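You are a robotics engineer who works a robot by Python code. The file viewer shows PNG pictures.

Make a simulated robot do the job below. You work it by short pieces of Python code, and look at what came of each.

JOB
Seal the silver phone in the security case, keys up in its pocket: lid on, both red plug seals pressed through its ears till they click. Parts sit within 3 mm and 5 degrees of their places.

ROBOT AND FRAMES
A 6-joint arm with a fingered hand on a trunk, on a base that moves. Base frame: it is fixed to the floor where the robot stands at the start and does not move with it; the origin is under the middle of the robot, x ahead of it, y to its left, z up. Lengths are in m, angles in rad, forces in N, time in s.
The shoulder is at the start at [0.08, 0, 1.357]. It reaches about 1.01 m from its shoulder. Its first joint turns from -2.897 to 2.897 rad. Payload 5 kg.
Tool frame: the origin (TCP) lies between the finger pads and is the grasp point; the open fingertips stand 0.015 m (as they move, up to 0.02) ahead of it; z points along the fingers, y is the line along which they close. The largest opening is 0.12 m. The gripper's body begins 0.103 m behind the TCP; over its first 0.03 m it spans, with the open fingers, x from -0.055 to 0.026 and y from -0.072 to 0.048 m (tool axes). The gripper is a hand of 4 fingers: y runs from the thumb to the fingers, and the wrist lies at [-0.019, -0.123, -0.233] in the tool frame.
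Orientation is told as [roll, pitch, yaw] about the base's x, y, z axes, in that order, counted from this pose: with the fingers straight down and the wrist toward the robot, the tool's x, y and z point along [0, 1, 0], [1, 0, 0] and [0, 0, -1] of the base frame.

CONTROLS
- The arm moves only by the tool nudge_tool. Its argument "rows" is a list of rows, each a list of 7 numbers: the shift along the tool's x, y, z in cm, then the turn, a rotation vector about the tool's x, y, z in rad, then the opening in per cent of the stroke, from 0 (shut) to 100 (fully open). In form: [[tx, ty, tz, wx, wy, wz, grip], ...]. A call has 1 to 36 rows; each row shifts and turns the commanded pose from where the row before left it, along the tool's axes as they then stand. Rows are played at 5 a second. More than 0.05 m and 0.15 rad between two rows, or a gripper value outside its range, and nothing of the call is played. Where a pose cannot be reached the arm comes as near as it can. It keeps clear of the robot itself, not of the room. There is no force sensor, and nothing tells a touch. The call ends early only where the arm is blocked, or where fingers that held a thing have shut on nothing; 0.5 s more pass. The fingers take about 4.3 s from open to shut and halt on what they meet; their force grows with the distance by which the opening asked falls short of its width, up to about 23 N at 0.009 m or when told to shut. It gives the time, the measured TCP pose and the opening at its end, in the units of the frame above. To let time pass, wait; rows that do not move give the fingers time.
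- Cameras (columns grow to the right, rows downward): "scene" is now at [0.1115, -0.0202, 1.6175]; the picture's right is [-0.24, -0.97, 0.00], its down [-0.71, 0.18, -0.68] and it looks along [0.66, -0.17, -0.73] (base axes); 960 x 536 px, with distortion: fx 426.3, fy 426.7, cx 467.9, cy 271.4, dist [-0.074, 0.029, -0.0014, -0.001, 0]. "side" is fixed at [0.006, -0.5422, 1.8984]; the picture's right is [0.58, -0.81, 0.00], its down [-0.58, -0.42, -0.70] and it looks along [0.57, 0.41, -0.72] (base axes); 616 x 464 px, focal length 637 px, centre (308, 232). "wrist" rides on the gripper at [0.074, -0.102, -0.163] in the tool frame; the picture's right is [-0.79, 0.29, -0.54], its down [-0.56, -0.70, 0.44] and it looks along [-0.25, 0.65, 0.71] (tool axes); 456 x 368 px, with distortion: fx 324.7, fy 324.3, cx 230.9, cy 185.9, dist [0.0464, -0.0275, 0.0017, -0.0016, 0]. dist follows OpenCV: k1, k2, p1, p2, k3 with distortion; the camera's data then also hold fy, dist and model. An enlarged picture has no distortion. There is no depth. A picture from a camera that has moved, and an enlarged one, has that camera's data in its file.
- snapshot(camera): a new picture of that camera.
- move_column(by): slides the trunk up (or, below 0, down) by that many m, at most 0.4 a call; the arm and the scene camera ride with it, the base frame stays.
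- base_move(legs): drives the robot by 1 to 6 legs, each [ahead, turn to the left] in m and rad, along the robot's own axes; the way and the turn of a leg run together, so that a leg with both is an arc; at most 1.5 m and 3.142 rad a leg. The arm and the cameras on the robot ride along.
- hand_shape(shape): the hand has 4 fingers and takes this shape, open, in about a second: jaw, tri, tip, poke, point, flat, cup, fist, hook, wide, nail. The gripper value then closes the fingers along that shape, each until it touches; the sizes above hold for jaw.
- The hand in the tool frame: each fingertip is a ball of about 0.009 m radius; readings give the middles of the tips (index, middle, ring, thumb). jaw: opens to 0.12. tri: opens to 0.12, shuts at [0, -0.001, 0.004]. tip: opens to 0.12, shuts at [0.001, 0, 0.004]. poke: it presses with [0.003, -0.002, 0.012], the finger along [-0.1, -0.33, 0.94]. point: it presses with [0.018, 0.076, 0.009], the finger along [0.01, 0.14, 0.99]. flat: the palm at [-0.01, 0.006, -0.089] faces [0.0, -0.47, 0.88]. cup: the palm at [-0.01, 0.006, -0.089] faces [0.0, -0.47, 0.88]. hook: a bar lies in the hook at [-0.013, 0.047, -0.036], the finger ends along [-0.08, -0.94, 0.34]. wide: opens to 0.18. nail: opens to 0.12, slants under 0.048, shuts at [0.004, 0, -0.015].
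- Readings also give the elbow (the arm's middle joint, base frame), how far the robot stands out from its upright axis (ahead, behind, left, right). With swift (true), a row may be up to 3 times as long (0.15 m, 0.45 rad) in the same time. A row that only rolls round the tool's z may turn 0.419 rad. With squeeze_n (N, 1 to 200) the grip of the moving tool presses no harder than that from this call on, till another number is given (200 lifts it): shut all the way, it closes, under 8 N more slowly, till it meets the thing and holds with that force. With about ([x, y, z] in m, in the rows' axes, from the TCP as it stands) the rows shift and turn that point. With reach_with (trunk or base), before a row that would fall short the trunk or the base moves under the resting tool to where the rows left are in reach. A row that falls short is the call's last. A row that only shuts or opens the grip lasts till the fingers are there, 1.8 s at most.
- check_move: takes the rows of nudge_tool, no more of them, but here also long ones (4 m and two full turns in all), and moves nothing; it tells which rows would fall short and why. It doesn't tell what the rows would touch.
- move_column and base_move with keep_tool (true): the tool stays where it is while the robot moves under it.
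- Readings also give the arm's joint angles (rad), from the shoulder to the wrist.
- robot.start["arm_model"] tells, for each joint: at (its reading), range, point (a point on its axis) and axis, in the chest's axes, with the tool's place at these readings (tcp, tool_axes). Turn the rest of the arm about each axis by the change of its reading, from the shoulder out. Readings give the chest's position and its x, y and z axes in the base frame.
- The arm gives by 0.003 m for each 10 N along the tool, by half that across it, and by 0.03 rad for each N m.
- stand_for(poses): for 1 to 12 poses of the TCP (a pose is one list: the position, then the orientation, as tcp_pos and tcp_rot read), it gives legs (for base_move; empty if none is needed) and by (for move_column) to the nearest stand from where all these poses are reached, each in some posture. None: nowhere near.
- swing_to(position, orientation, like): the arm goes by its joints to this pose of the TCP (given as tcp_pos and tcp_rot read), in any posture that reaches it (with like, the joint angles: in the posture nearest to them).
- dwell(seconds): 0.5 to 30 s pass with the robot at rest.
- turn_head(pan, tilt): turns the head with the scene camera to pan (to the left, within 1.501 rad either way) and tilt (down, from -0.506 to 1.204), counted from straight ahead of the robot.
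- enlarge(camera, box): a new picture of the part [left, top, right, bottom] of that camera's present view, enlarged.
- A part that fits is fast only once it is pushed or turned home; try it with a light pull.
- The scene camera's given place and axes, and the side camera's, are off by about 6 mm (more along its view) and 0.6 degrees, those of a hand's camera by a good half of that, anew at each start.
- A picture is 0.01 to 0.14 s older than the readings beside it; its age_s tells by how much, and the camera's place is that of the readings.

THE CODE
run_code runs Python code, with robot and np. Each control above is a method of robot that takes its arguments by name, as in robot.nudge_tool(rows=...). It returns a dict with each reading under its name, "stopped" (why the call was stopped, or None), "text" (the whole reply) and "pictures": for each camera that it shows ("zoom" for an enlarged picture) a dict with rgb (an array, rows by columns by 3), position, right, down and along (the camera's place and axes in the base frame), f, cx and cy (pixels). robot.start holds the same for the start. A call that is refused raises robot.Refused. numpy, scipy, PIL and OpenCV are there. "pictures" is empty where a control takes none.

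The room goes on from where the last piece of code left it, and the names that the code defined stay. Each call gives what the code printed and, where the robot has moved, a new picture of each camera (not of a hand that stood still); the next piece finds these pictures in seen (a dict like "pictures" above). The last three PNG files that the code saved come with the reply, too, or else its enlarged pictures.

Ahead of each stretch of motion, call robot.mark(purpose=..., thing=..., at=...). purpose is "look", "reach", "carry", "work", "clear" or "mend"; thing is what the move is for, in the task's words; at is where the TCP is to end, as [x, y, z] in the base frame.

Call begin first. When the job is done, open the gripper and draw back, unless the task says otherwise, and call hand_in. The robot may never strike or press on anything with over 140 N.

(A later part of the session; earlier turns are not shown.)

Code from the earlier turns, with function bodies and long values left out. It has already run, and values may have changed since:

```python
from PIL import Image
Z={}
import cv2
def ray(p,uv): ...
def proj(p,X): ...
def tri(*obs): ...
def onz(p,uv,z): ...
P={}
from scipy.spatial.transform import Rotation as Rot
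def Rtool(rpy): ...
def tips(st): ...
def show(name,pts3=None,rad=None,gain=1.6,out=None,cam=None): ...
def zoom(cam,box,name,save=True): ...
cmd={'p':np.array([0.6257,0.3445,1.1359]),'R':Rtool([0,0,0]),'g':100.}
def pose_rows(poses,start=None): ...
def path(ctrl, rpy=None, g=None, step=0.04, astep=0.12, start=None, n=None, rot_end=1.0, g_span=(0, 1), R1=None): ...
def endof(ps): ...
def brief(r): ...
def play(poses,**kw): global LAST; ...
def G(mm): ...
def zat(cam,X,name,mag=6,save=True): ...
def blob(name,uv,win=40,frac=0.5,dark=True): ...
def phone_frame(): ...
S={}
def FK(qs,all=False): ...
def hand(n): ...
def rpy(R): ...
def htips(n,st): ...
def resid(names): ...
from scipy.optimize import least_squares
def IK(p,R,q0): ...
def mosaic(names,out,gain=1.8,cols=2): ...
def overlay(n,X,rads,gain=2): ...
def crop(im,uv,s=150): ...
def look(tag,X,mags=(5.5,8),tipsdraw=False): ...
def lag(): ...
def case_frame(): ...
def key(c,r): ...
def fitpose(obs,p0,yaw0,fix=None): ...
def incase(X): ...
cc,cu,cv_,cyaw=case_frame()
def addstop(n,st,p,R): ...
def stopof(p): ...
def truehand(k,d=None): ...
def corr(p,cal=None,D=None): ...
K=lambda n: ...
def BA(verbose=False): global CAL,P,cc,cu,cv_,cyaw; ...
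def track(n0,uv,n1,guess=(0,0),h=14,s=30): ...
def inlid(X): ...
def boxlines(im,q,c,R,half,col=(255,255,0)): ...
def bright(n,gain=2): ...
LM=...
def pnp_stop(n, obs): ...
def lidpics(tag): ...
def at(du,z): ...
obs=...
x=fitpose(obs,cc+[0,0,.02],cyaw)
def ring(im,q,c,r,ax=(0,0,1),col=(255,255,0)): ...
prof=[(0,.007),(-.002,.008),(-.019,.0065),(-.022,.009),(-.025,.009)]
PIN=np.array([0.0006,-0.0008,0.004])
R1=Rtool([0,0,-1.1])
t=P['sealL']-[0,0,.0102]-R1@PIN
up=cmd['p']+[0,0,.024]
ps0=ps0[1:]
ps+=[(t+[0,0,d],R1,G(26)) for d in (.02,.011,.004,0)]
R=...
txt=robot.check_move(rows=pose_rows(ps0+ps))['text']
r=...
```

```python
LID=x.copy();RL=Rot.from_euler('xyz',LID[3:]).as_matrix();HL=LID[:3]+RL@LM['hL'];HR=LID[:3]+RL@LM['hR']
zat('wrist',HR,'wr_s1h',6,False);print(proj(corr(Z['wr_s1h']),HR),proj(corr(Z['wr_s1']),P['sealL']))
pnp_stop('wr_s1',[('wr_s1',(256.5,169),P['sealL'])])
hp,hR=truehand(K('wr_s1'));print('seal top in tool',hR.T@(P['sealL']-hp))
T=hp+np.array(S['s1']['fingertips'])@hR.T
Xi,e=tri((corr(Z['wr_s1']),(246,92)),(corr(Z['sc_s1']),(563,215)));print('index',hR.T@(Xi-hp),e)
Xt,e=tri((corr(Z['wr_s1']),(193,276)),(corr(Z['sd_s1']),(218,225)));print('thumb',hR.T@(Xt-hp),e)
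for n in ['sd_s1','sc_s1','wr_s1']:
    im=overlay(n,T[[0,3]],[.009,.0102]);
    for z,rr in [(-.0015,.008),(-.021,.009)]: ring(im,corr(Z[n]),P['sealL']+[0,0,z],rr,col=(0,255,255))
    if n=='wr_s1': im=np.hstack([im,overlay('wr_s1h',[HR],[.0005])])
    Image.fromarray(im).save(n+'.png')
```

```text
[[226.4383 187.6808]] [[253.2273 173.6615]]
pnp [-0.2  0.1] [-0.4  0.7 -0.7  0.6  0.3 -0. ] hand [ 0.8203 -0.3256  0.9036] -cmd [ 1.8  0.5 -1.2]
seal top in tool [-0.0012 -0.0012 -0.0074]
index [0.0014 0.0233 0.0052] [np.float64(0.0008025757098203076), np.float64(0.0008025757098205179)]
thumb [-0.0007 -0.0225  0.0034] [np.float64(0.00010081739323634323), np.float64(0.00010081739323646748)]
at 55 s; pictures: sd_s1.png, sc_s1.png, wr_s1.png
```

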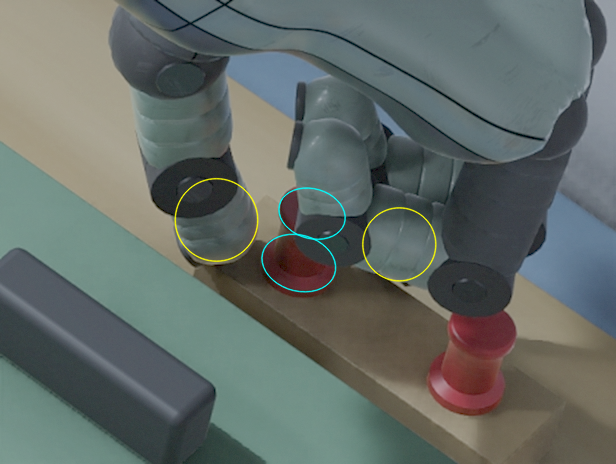

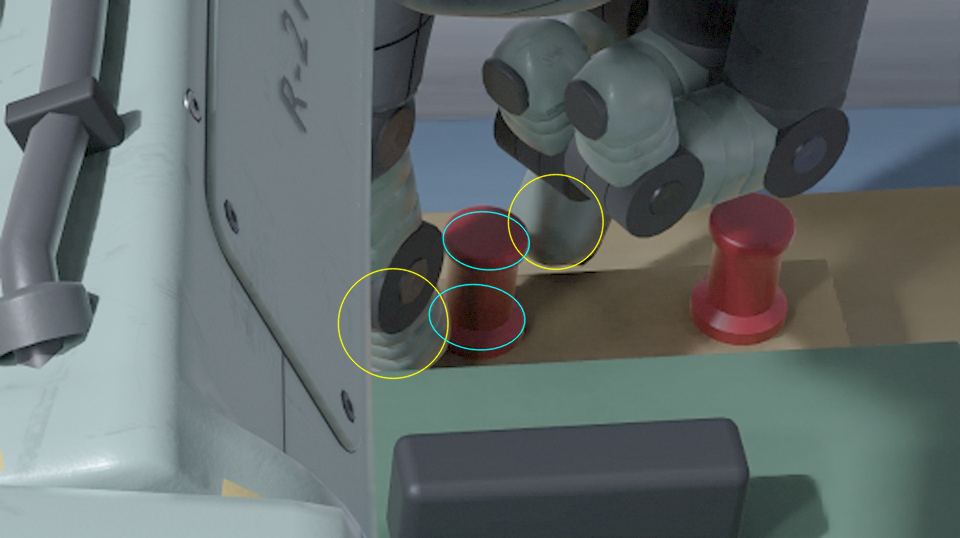

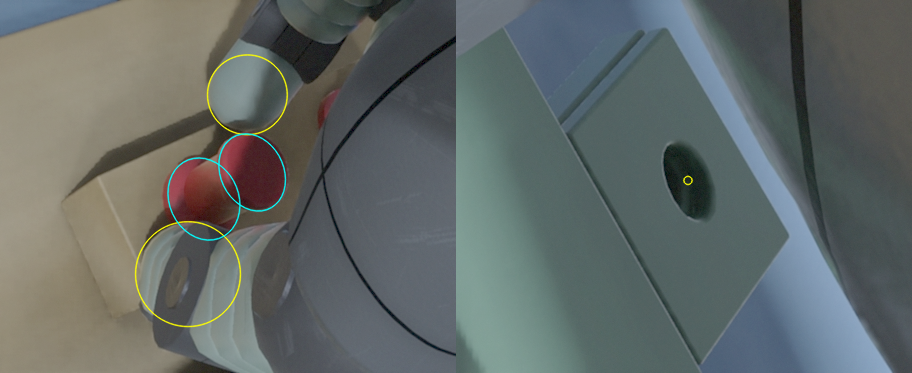

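```python
t=cmd['p']+cmd['R']@np.array([-.0015,-.0003,-.0004])
r=play([(t,cmd['R'],G(23)),(t,cmd['R'],0),(t,cmd['R'],0)],squeeze_n=8);S['s2']=r
look('s2',P['sealL']-[0,0,.01],(8,13,3));addstop('wr_s2',r,cmd['p'].copy(),cmd['R'].copy())
```

```text
stopped None
t 57.4
tcp_pos [0.8168, -0.3263, 0.9034]
tcp_rot [0.003, -0.001, -1.099]
width 0.0082
fingertips [[0.0029, 0.011, 0.0055], [-0.0112, -0.004, -0.0645], [-0.033, -0.0078, -0.075], [-0.0001, -0.0156, 0.0029]]
joint angles [0.328, 0.979, 0.0, 0.632, -0.473, -1.157, 0.864]
elbow [0.4216, -0.1167, 1.1604]
chest position [-0.0003, -0.0005, 1.3568]
cmd [ 0.8171 -0.3265  0.9052] [ 0.   0.  -1.1] 0
hand [ 0.817  -0.3267  0.9039] [ 0.0031 -0.0015 -1.0998]
at 57 s; pictures: scene, wrist, side, sd_s2.png, sc_s2.png, wr_s2.png
```

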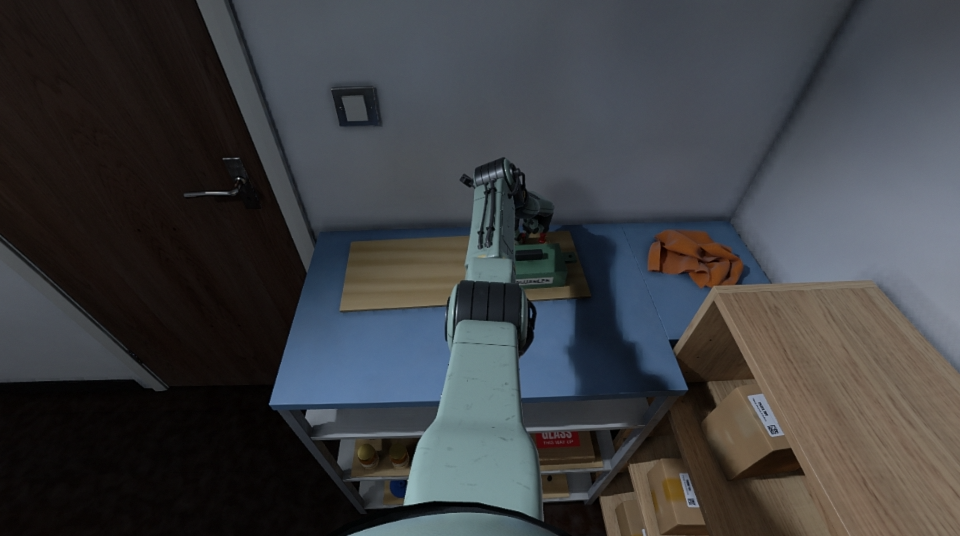

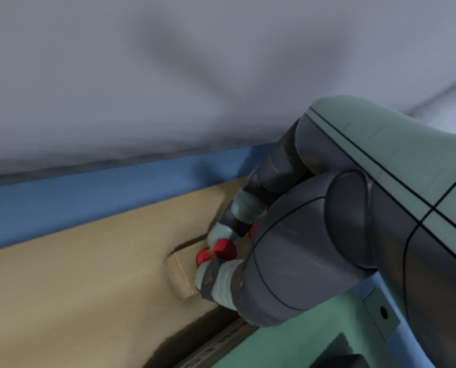

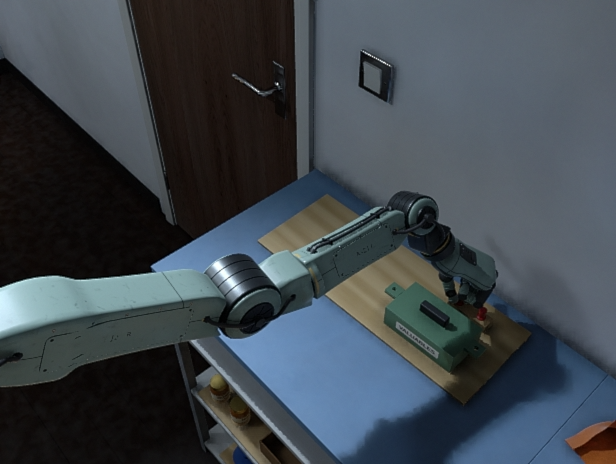

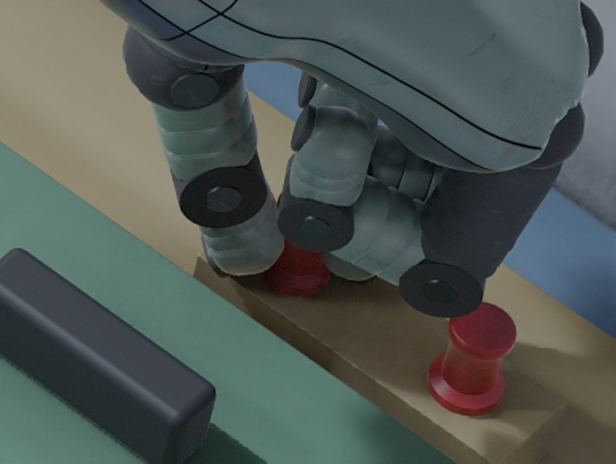

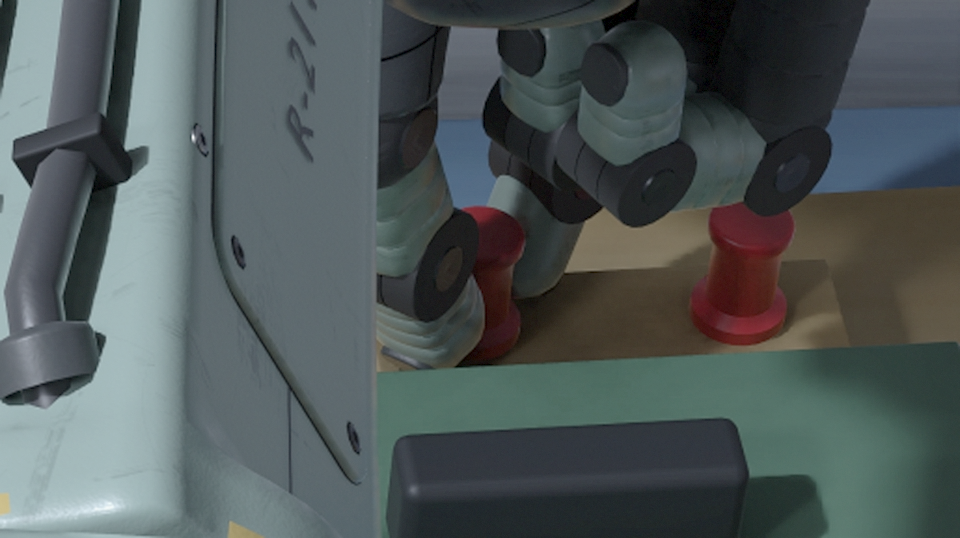

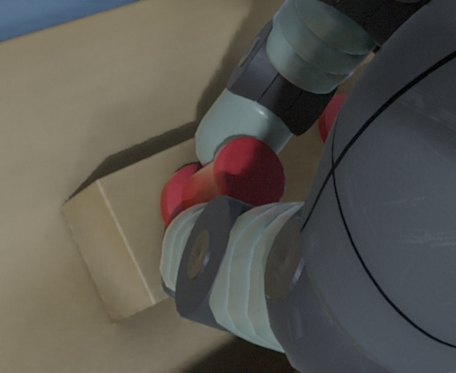

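```python
R1=Rtool([0,0,-1.3]);SP=np.array([0.001,-0.0015,0])
t=HL-R1@SP;t[2]=0.963
robot.mark(purpose='carry',thing='red plug seal',at=[float(t[0]),float(t[1]),0.95])
p0=cmd['p']+np.array([.0005,0,0])
ps0=[(p0+[0,0,d],cmd['R'],0) for d in (.003,.008,.015,.024,.036,.05)]
ps=path([p0+[0,0,.08],t+[0,0,.03],t],R1=R1,start=endof(ps0),step=.026)
for p,R,g in ps: print(p,incase(p))
r=play(ps0+ps);S['s3']=r
look('s3',HL+[0,0,.018],(9,14,3));addstop('wr_s3',r,cmd['p'].copy(),cmd['R'].copy())
```

```text
[ 0.8149 -0.3222  0.9649] [84.6 -0.5 47.3]
[ 0.8068 -0.3092  0.9732] [74.4 10.9 55.7]
[ 0.7958 -0.2914  0.9787] [60.5 26.6 61.1]
[ 0.7833 -0.2713  0.9815] [44.7 44.2 64. ]
[ 0.7708 -0.2511  0.9817] [28.9 62.  64.2]
[ 0.7594 -0.2329  0.9789] [14.6 78.  61.3]
[ 0.7509 -0.2192  0.9724] [ 3.8 90.  54.8]
[ 0.748  -0.2145  0.963 ] [ 0.2 94.1 45.5]
stopped None
t 60.6
tcp_pos [0.749, -0.2155, 0.9628]
tcp_rot [-0.003, 0.003, -1.297]
width 0.0075
fingertips [[0.0029, 0.011, 0.0055], [-0.011, -0.0015, -0.0686], [-0.0337, -0.0052, -0.0786], [0.0008, -0.0153, 0.0027]]
joint angles [0.164, 0.738, 0.0, 1.285, -0.581, -1.693, 0.96]
elbow [0.3811, -0.0463, 1.0814]
chest position [-0.0001, -0.0005, 1.3569]
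cmd [ 0.748  -0.2145  0.963 ] [ 0.   0.  -1.3] 0.0
hand [ 0.7487 -0.2148  0.962 ] [-0.004  -0.0009 -1.2946]
at 61 s; pictures: scene, wrist, side, sd_s3.png, sc_s3.png, wr_s3.png
```

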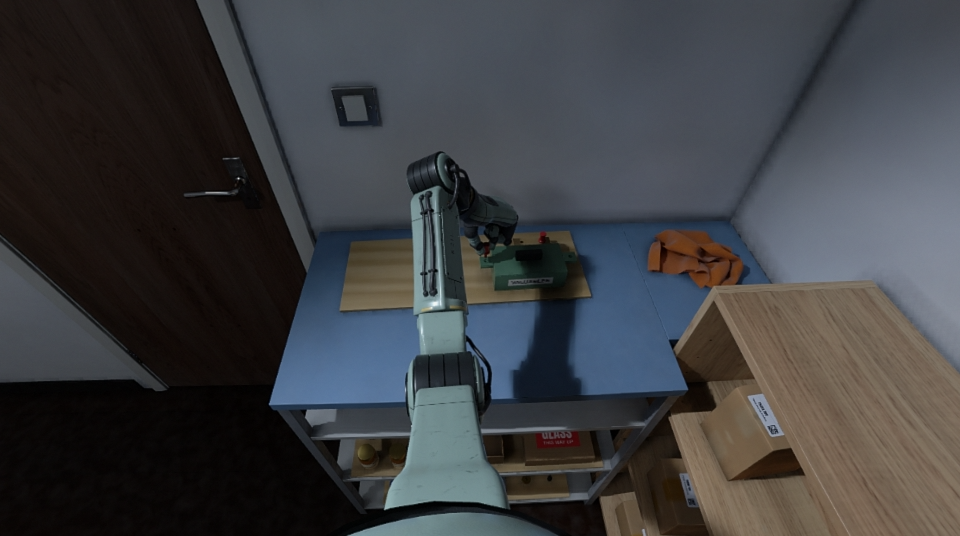

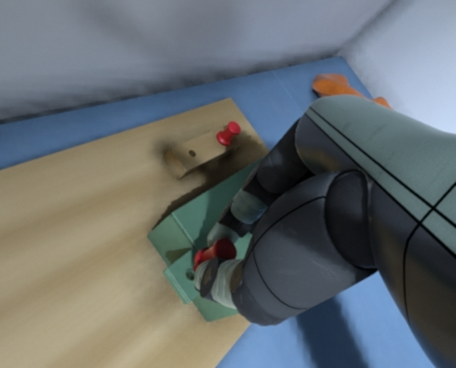

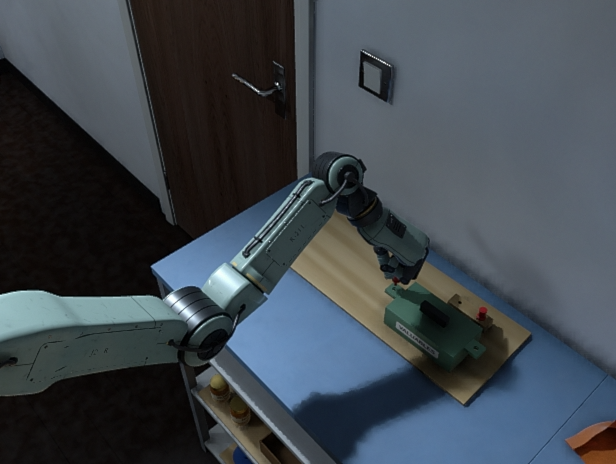

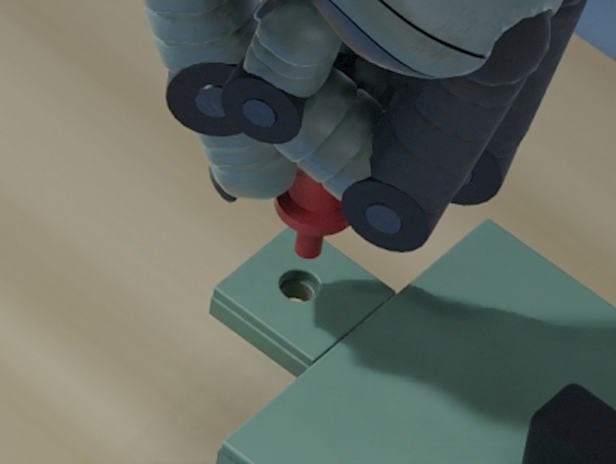

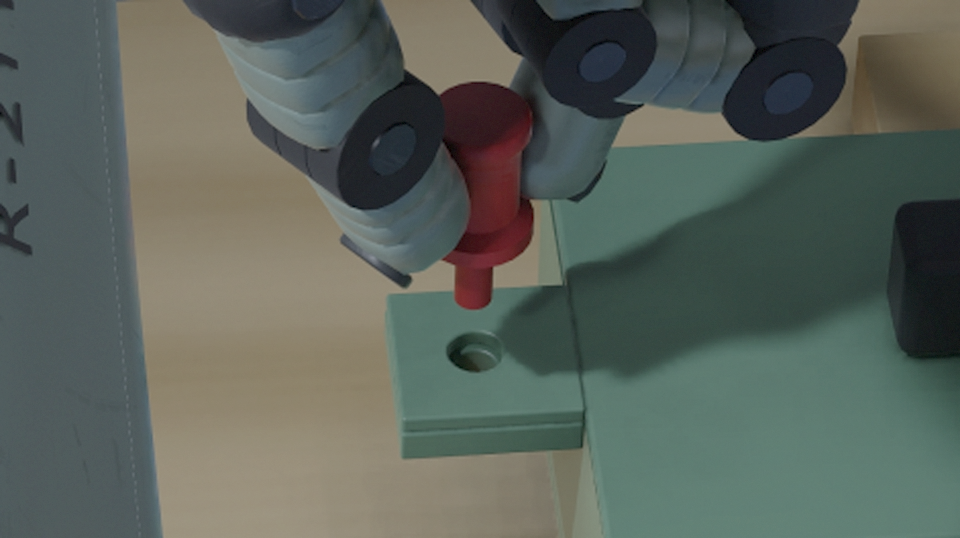

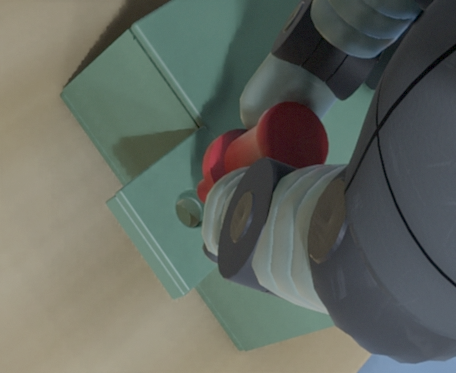

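```python
def sealpics(tag,X):
    zat('side',X,'sd_'+tag,16,False);zat('scene',X,'sc_'+tag,16,False);zat('wrist',X,'wr_'+tag,6,False)
    print('hand',hand('wr_'+tag)[0],rpy(hand('wr_'+tag)[1]))
    for c in ['sd_','sc_','wr_']: show(c+tag,gain=1.9)
sealpics('s3z',HL+[0,0,.02])
for c in ['sd_','sc_','wr_']: print(c,proj(corr(Z[c+'s3z']),HL))
```

```text
hand [ 0.7487 -0.2148  0.962 ] [-0.004  -0.0009 -1.2946]
sd_ [[293.4247 333.3596]]
sc_ [[475.2367 362.8297]]
wr_ [[142.6858 232.5519]]
at 61 s; pictures: sd_s3z.png, sc_s3z.png, wr_s3z.png
```

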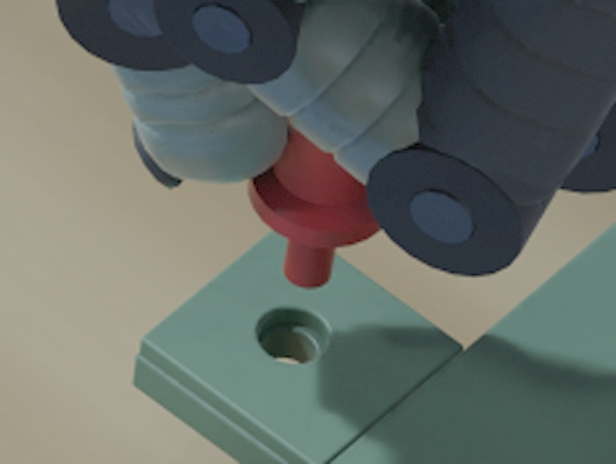

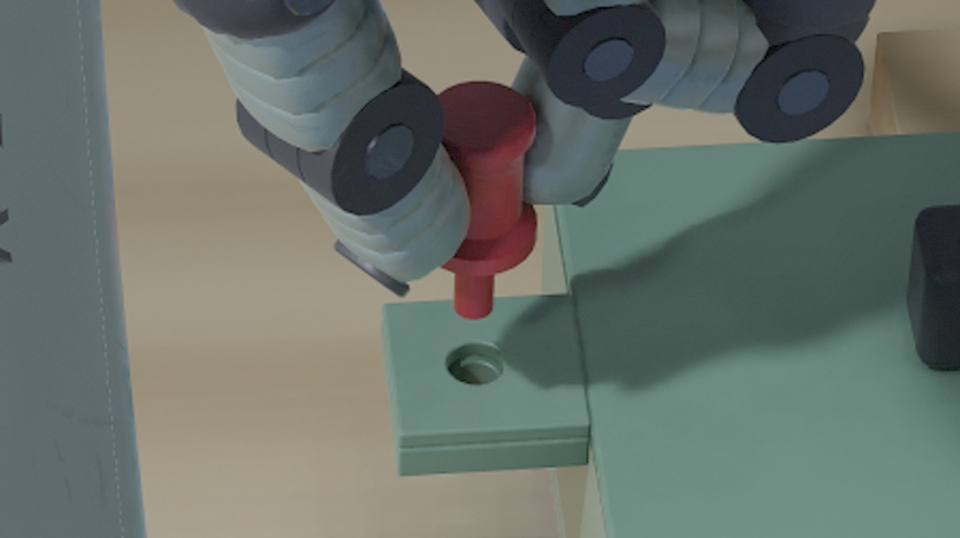

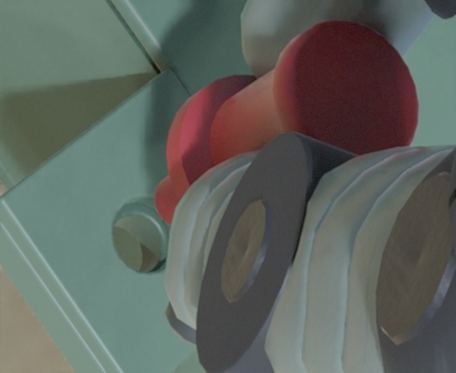

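```python
from scipy.spatial import ConvexHull
def redpts(n,thr=0.2):
    im=cv2.GaussianBlur(Z[n]['rgb'].astype(np.float32),(0,0),1.0);red=(im[...,0]-im[...,1])/(im[...,0]+im[...,1]+6)
    red=cv2.resize(red,None,fx=3,fy=3,interpolation=cv2.INTER_LINEAR)
    cs,_=cv2.findContours((red>thr).astype(np.uint8),cv2.RETR_EXTERNAL,cv2.CHAIN_APPROX_NONE)
    cs=[c[::6,0] for c in cs if len(c)>150]
    return (np.vstack(cs)+.5)/3-.5 if cs else np.zeros((0,2))
th=np.linspace(0,2*np.pi,48,endpoint=False)
# heights above the flange's underside
def parts(L,rp): return [[(.022,.0072),(.0212,.008),(.0198,.008),(.018,.0065)],[(.018,.0065),(.004,.0065)],[(.0045,.0065),(.0028,.009),(0,.009)],[(0,rp),(-L+.0004,rp),(-L,rp-.0004)]]
def axis_of(x): a=np.array([x[3],x[4],1.]);return a/np.linalg.norm(a)
def hulls(q,x,off):
    ax=axis_of(x);a=np.cross(ax,[0,1,0]);a/=np.linalg.norm(a);b=np.cross(ax,a);C=np.outer(np.cos(th),a)+np.outer(np.sin(th),b)
    return [ConvexHull(proj(q,np.vstack([x[:3]+h*ax+r*C for h,r in pr]))+off) for pr in parts(x[5],x[6])]
def sdist(H,p): return np.min([(p@h.equations[:,:2].T+h.equations[:,2]).max(1) for h in H],0)
def fitseal(views,x0,sigL=.003,sigr=.0005,draw=True):
    Q={n:corr(Z[n]) for n in views};PT={n:redpts(n) for n in views};x=np.array(x0,float)
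    for gate in (14,7,4,2.5):
        sel={n:PT[n][np.abs(sdist(hulls(Q[n],x,views[n]),PT[n]))<gate] for n in views}
        f=lambda y:np.r_[np.concatenate([sdist(hulls(Q[n],y,views[n]),sel[n]) for n in views]),(y[5]-x0[5])/sigL,(y[6]-x0[6])/sigr]
        s=least_squares(f,x,loss='cauchy',f_scale=gate/3,x_scale=[.001]*3+[.03]*2+[.001]*2);x=s.x
    print({n:(len(sel[n]),len(PT[n])) for n in views},'rms',np.sqrt(np.mean(s.fun**2)))
    if draw:
        for n in views:
            im=bright(n,1.9)
            for h in hulls(Q[n],x,views[n]): cv2.polylines(im,[(h.points[h.vertices]*16).astype(np.int32)],True,(255,255,0),1,cv2.LINE_AA,4)
            Image.fromarray(im).save(n+'.png')
    return x
def offs(d,X): return {n:np.array(uv)-proj(corr(Z[n]),X)[0] for n,uv in d.items()}
V=offs({'sd_s3z':(293.5,335.5),'sc_s3z':(474.5,363),'wr_s3z':(144,234.5)},HL);print(V)
top,e=tri((corr(Z['sc_s3z']),np.array((483,117))-V['sc_s3z']),(corr(Z['wr_s3z']),np.array((350,92))-V['wr_s3z']));print(top-HL,e)
tip,e=tri((corr(Z['sc_s3z']),np.array((473,305))-V['sc_s3z']),(corr(Z['wr_s3z']),np.array((177,202))-V['wr_s3z']),(corr(Z['sd_s3z']),np.array((307,271))-V['sd_s3z']));print(tip-HL,e)
a=top-tip;L=np.linalg.norm(a);a/=L
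xs=fitseal(V,np.r_[top-.022*a,a[:2]/a[2],L-.022,.0029])
print(xs,'tip-hole',(xs[:3]-xs[5]*axis_of(xs)-HL)*1e3,'tilt deg',np.degrees(xs[3:5]))
```

```text
{'sd_s3z': array([0.0753, 2.1404]), 'sc_s3z': array([-0.7367,  0.1703]), 'wr_s3z': array([1.3142, 1.9481])}
[ 0.0026 -0.0007  0.0487] [np.float64(0.00016304588148134374), np.float64(0.0001630458814813112)]
[0.0016 0.0001 0.0109] [np.float64(8.949308234962906e-05), np.float64(5.893548591718584e-05), np.float64(4.05580586612902e-05)]
{'sd_s3z': (66, 203), 'sc_s3z': (165, 293), 'wr_s3z': (166, 350)} rms 0.9219984775824499
[ 0.7506 -0.2128  0.9478  0.021  -0.0145  0.017   0.0028] tip-hole [ 1.6043  0.24   10.5356] tilt deg [ 1.2028 -0.8332]
at 61 s; pictures: sd_s3z.png, sc_s3z.png, wr_s3z.png
```

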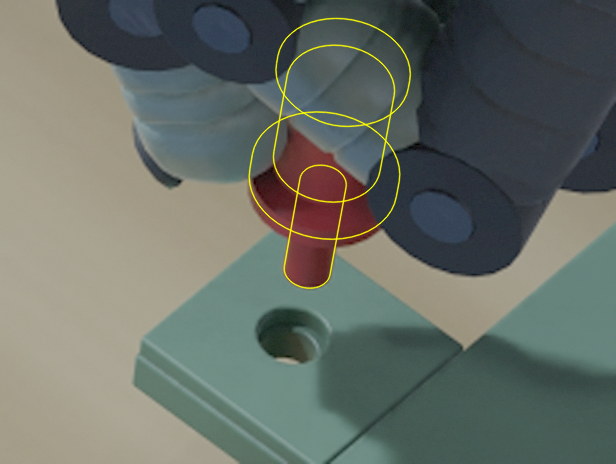

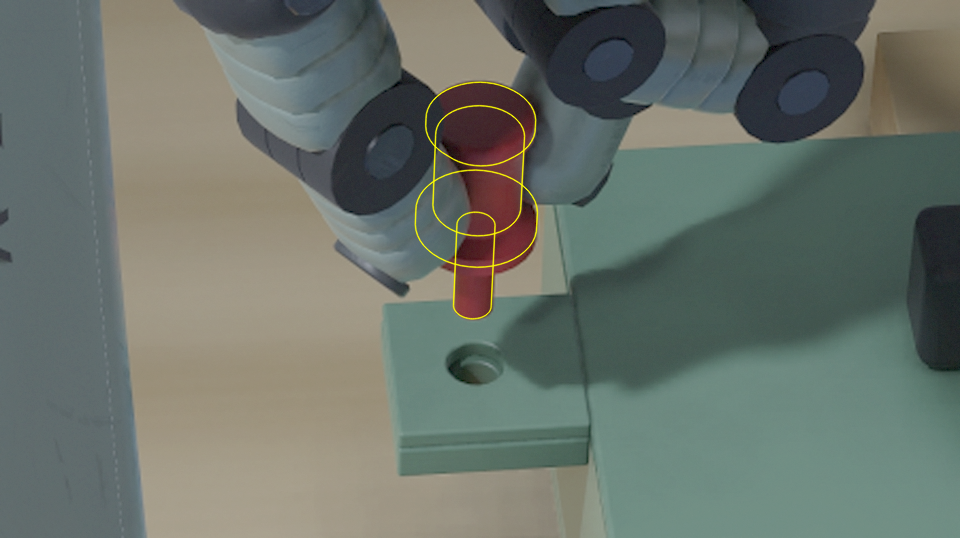

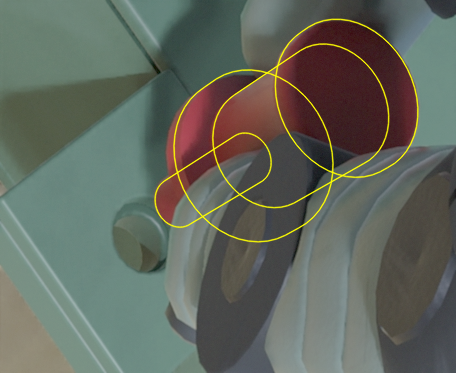

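```python
def parts(L,rp): return [[(.024,.0072),(.0232,.008),(.0218,.008),(.020,.0065)],[(.020,.0065),(.004,.0065)],[(.0045,.0065),(.0028,.009),(0,.009)],[(0,rp),(-L+.0004,rp),(-L,rp-.0004)]]
xs=fitseal(V,np.r_[xs[:3]-[0,0,.002],xs[3:5],.015,.0028],draw=False)
tipof=lambda x:x[:3]-x[5]*axis_of(x)
print(xs,(tipof(xs)-HL)*1e3,(P['case_holeL']-HL)*1e3)
def straighten(xs,shift,frac=1):
    w=np.cross(axis_of(xs),[0,0,1])*frac;Q=Rot.from_rotvec(w).as_matrix();tp=tipof(xs)
    return tp+Q@(cmd['p']-tp)+shift,Q@cmd['R']
t,R=straighten(xs,np.array([-.0015,-.0003,0]))
ps=path([t-[0,0,.002],t-[0,0,.008]],R1=R,n=3)
r=play(ps);S['s4']=r
sealpics('s4z',HL+[0,0,.016]);addstop('wr_s4z',r,cmd['p'].copy(),cmd['R'].copy())
for c in ['sd_','sc_','wr_']: print(c,proj(corr(Z[c+'s4z']),HL))
```

```text
{'sd_s3z': (106, 203), 'sc_s3z': (192, 293), 'wr_s3z': (223, 350)} rms 0.836869994910907
[ 0.7505 -0.2127  0.946   0.0215 -0.01    0.0152  0.0028] [ 1.573   0.2305 10.532 ] [-0.4404  0.2017 -2.7168]
stopped None
t 61.5
tcp_pos [0.7459, -0.215, 0.956]
tcp_rot [0.016, -0.008, -1.297]
width 0.0075
fingertips [[0.0029, 0.011, 0.0055], [-0.011, -0.0015, -0.0686], [-0.0337, -0.0052, -0.0786], [0.0008, -0.0153, 0.0027]]
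joint angles [0.164, 0.712, 0.0, 1.307, -0.581, -1.672, 0.974]
elbow [0.3711, -0.0489, 1.0748]
chest position [-0.0003, -0.0004, 1.3569]
cmd [ 0.7458 -0.2145  0.955 ] [ 0.018  -0.0154 -1.3001] 0.0
hand [ 0.7448 -0.2139  0.955 ] [ 0.0138 -0.0102 -1.2949]
sd_ [[293.4247 317.5596]]
sc_ [[476.1138 340.215 ]]
wr_ [[160.6773 225.7181]]
at 62 s; pictures: scene, wrist, side, sd_s4z.png, sc_s4z.png, wr_s4z.png
```

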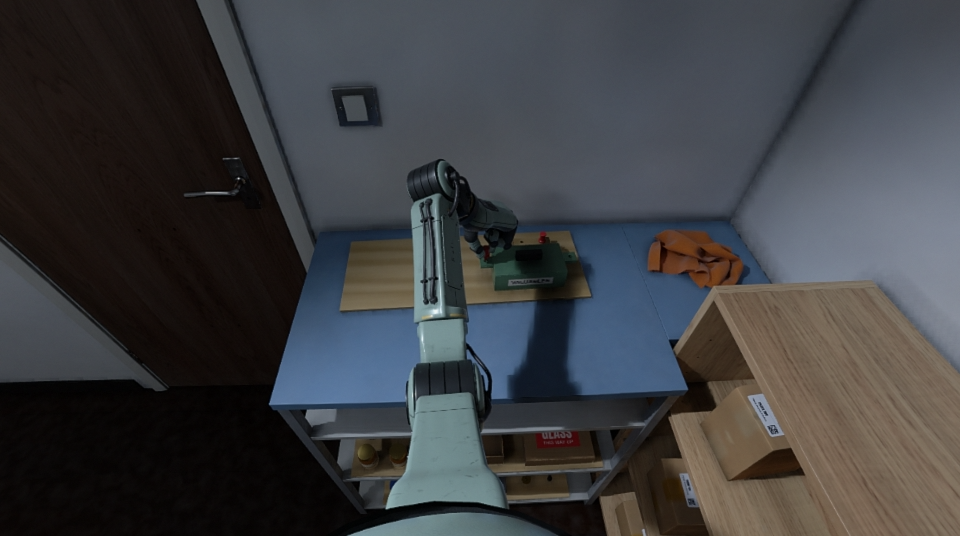

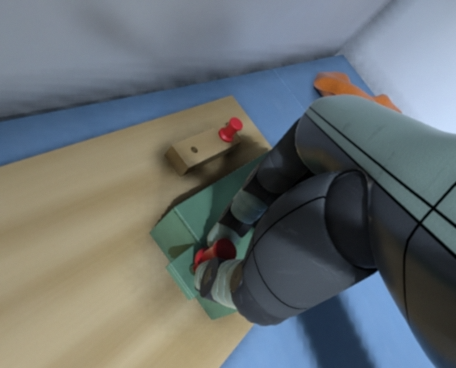

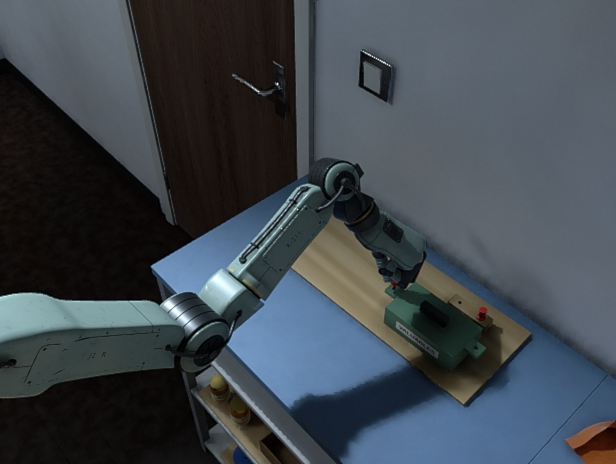

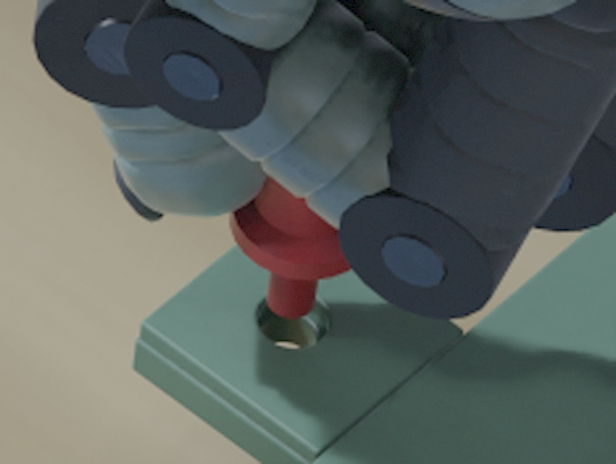

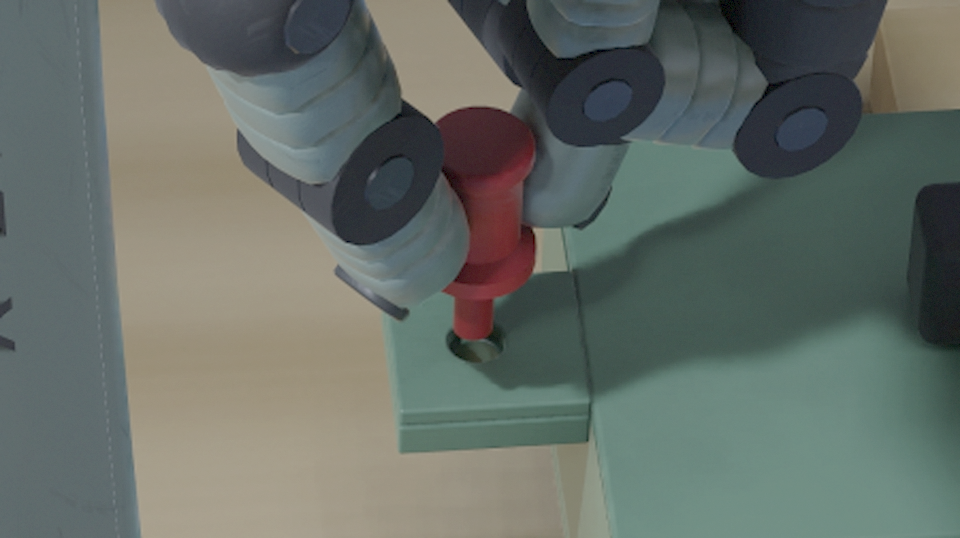

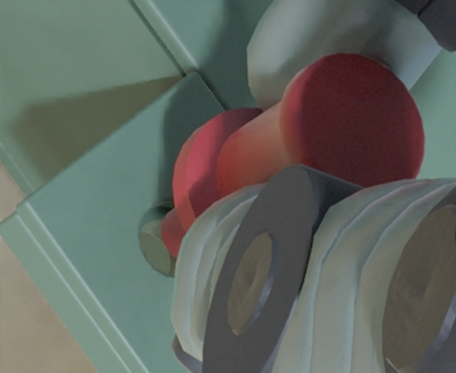

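```python
V=offs({'sd_s4z':(293.5,319.7),'sc_s4z':(475,341),'wr_s4z':(171,239)},HL);print(V)
def initseal(V,tops,tipsuv):
    top,e1=tri(*[(corr(Z[n]),np.array(uv)-V[n]) for n,uv in tops.items()]);tip,e2=tri(*[(corr(Z[n]),np.array(uv)-V[n]) for n,uv in tipsuv.items()]);print(np.round(e1+e2,4))
    a=top-tip;a/=np.linalg.norm(a);return np.r_[top-.0235*a,a[:2]/a[2],.0152,.0028]
x0=initseal(V,{'sc_s4z':(482,143),'wr_s4z':(357,126)},{'sc_s4z':(473,326),'wr_s4z':(184,232),'sd_s4z':(291,302)})
xs=fitseal(V,x0,.00003,.00002,draw=False)
print('tip-lid hole',(tipof(xs)-HL)*1e3,'tip-case hole',(tipof(xs)-P['case_holeL'])*1e3,np.degrees(xs[3:5]))
```

```text
{'sd_s4z': array([0.0753, 2.1404]), 'sc_s4z': array([-1.1138,  0.785 ]), 'wr_s4z': array([10.3227, 13.2819])}
[0.0001 0.0001 0.0001 0.0002 0.0002]
{'sd_s4z': (99, 182), 'sc_s4z': (201, 288), 'wr_s4z': (226, 353)} rms 1.0635071968731904
tip-lid hole [-0.1241  0.6914  3.0159] tip-case hole [0.3164 0.4897 5.7326] [-0.161  -0.4908]
at 62 s; pictures: none, as the robot has not moved
```

```python
t=cmd['p']+[-.0002,-.0004,0]
robot.mark(purpose='work',thing='red plug seal',at=[float(t[0]),float(t[1]),0.936])
r=play([(t-[0,0,d],cmd['R'],0) for d in (.0015,.004,.0065,.009)]);S['s5']=r
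sealpics('s5z',HL+[0,0,.016]);addstop('wr_s5z',r,cmd['p'].copy(),cmd['R'].copy())
```

```text
stopped None
t 62.7
tcp_pos [0.7455, -0.2143, 0.9461]
tcp_rot [0.016, -0.008, -1.295]
width 0.0075
fingertips [[0.0029, 0.011, 0.0055], [-0.011, -0.0015, -0.0686], [-0.0337, -0.0052, -0.0786], [0.0008, -0.0153, 0.0027]]
joint angles [0.164, 0.702, 0.0, 1.299, -0.579, -1.656, 0.983]
elbow [0.3683, -0.0506, 1.07]
chest position [-0.0002, -0.0004, 1.3568]
cmd [ 0.7456 -0.2149  0.946 ] [ 0.018  -0.0154 -1.3001] 0
hand [ 0.7443 -0.2137  0.9459] [ 0.0145 -0.0098 -1.2954]
at 63 s; pictures: scene, wrist, side, sd_s5z.png, sc_s5z.png, wr_s5z.png
```

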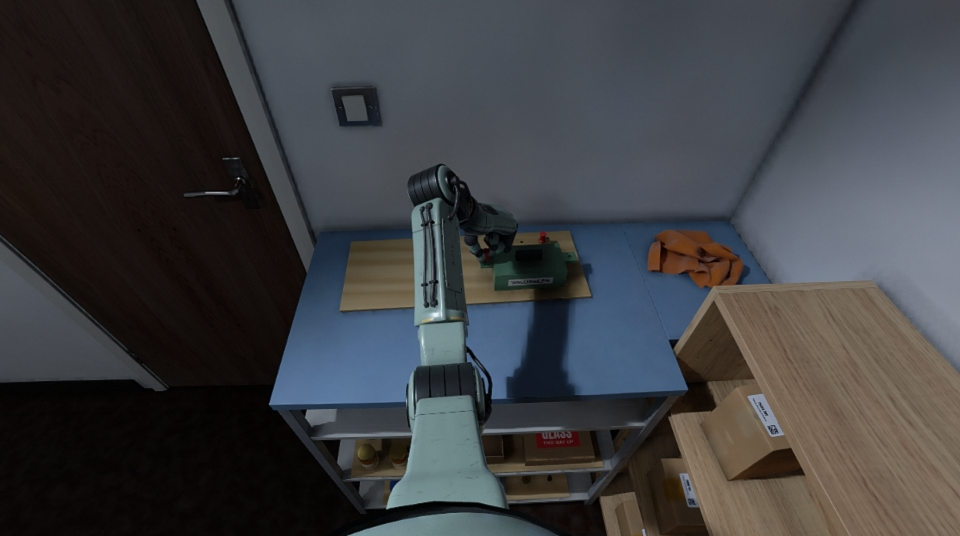

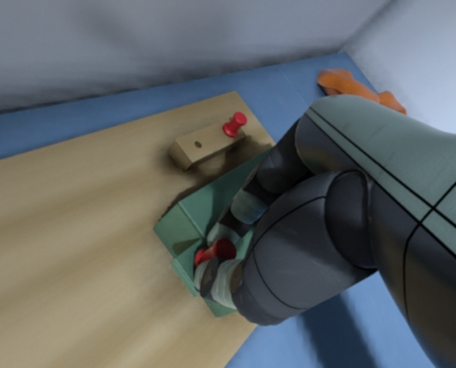

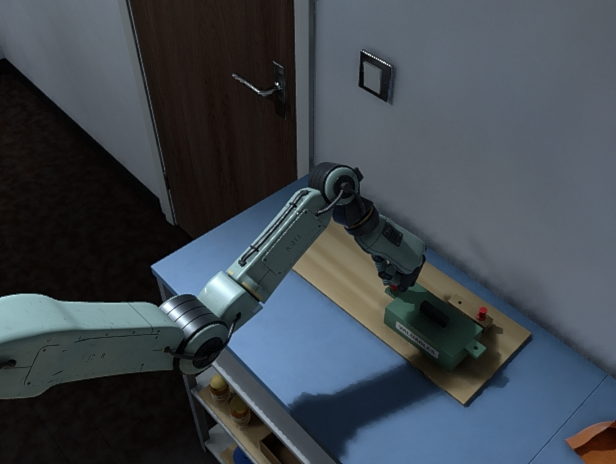

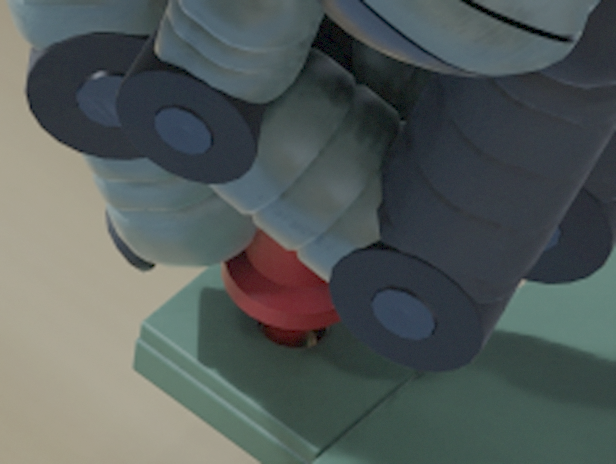

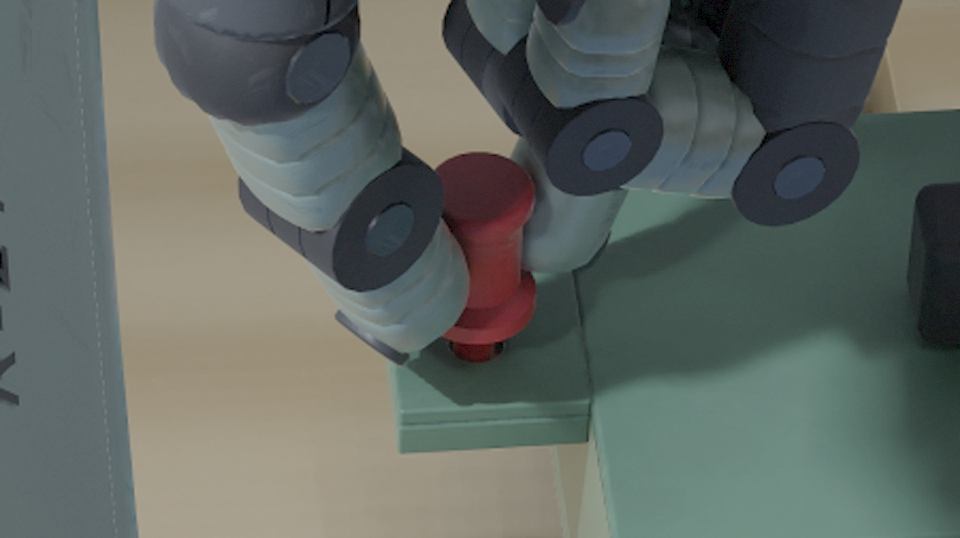

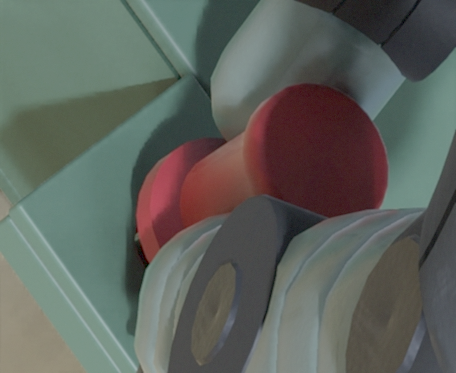

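```python
t=cmd['p']+[0,-.0002,0]
r=play([(t-[0,0,d],cmd['R'],0) for d in (.0025,.005,.0075,.0095,.0115,.013)]);S['s6']=r
sealpics('s6z',HL+[0,0,.016]);addstop('wr_s6z',r,cmd['p'].copy(),cmd['R'].copy())
```

```text
stopped None
t 64.1
tcp_pos [0.745, -0.2155, 0.9355]
tcp_rot [0.02, -0.014, -1.297]
width 0.008
fingertips [[0.0022, 0.0112, 0.0053], [-0.011, -0.0015, -0.0686], [-0.0337, -0.0052, -0.0786], [0.0018, -0.0162, 0.0035]]
joint angles [0.164, 0.693, 0.0, 1.283, -0.581, -1.63, 1.0]
elbow [0.365, -0.048, 1.0679]
chest position [-0.0009, -0.0001, 1.3587]
cmd [ 0.7456 -0.2151  0.933 ] [ 0.018  -0.0154 -1.3001] 0
hand [ 0.7446 -0.2147  0.936 ] [ 0.02   -0.0146 -1.2965]
at 64 s; pictures: scene, wrist, side, sd_s6z.png, sc_s6z.png, wr_s6z.png
```

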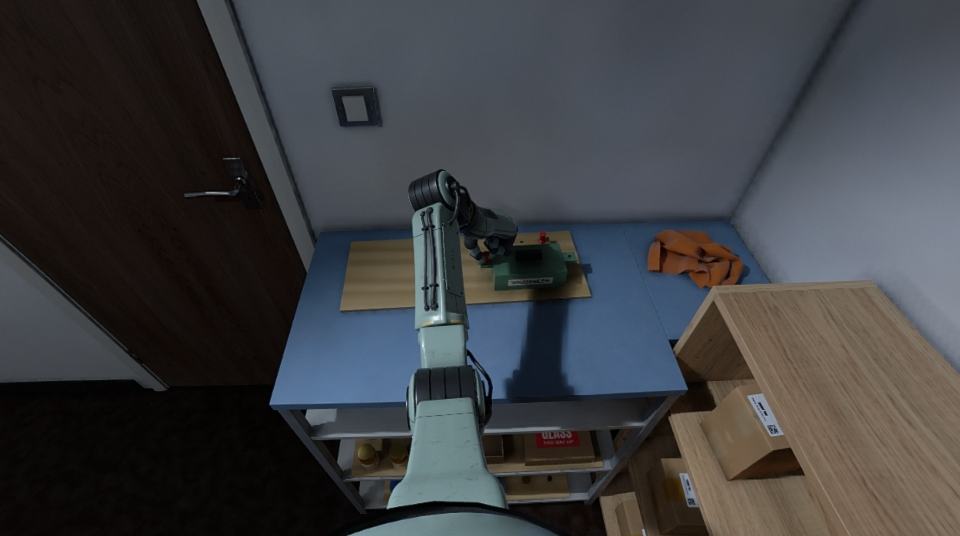

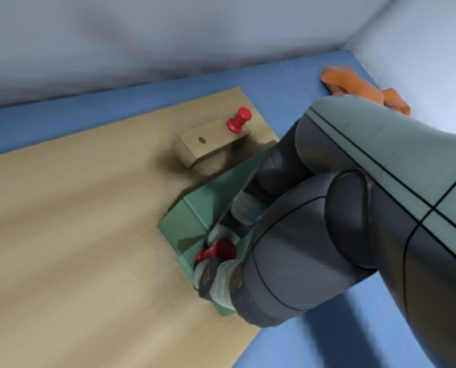

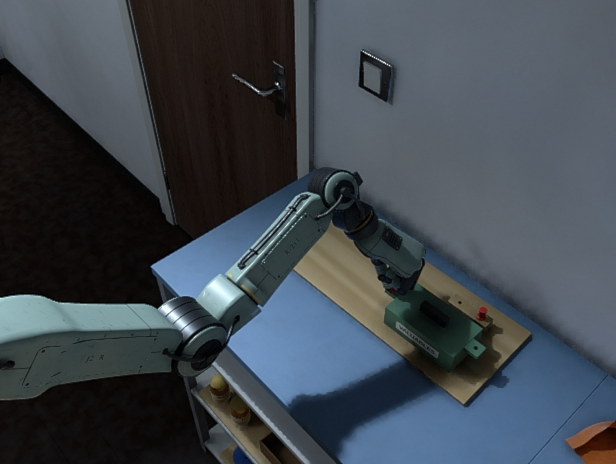

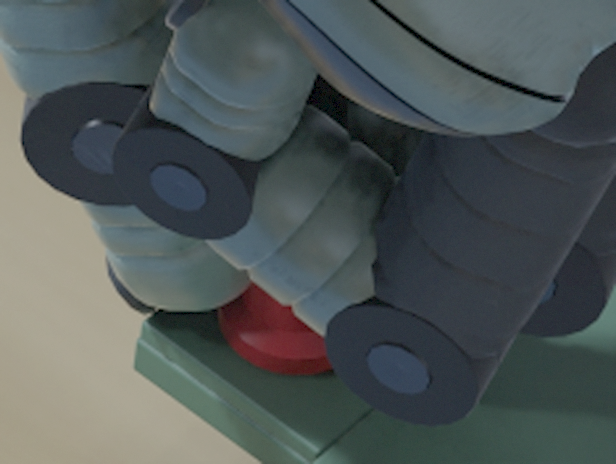

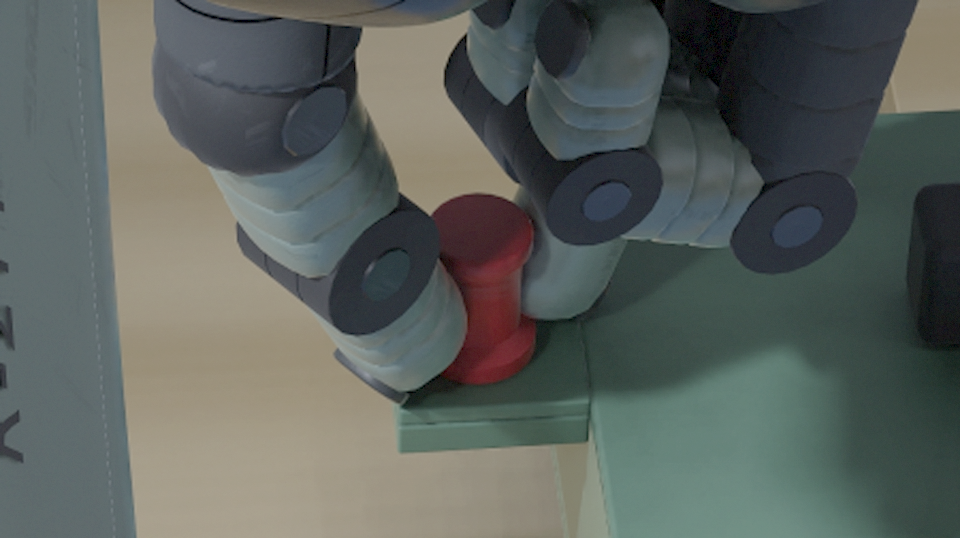

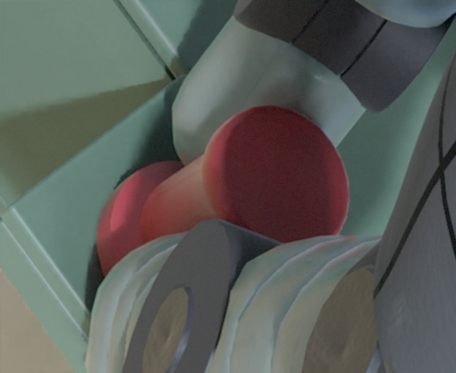

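```python
V4=dict(V)
FE={'sd':onz(corr(Z['sd_s4z']),np.array((134,369))-V4['sd_s4z'],HL[2]-.009),'sc':onz(corr(Z['sc_s4z']),np.array((400,453))-V4['sc_s4z'],HL[2]-.009),'wr':onz(corr(Z['wr_s4z']),np.array((192,70))-V4['wr_s4z'],HL[2])}
def reg(d): return {n:np.array(uv)-proj(corr(Z[n]),FE[n[:2]])[0] for n,uv in d.items()}
for tag,w,tops in [('s5z',(186,74),((482,188),(320,157))),('s6z',(171,77),((480,230),(281,178)))]:
    V=reg({'sd_'+tag:track('sd_s4z',(134,369),'sd_'+tag,s=8),'sc_'+tag:track('sc_s4z',(400,453),'sc_'+tag,s=8),'wr_'+tag:w});print(V)
    top,e=tri((corr(Z['sc_'+tag]),np.array(tops[0])-V['sc_'+tag]),(corr(Z['wr_'+tag]),np.array(tops[1])-V['wr_'+tag]))
    xs=fitseal(V,np.r_[top-[0,0,.0235],0,0,.0152,.0028],.00003,.00002,draw=tag=='s6z')
    print(tag,'flange-lid hole',(xs[:3]-HL)*1e3,np.degrees(xs[3:5]))
```

```text
{'sd_s5z': array([0.0774, 2.1375]), 'sc_s5z': array([-0.6455,  0.7353]), 'wr_s5z': array([ 7.3977, 16.9068])}
{'sd_s5z': (46, 155), 'sc_s5z': (148, 262), 'wr_s5z': (206, 330)} rms 3.053686902353647
s5z flange-lid hole [-0.5485  0.3513  9.5486] [-0.5521 -0.6404]
{'sd_s6z': array([0.814 , 2.1971]), 'sc_s6z': array([-0.9104,  0.4639]), 'wr_s6z': array([-3.0672, 18.4762])}
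{'sd_s6z': (71, 142), 'sc_s6z': (86, 254), 'wr_s6z': (165, 322)} rms 7.312339739776407
s6z flange-lid hole [-1.3725 -0.0205  1.6526] [ 1.0377 -2.1936]
at 64 s; pictures: sd_s6z.png, sc_s6z.png, wr_s6z.png
```

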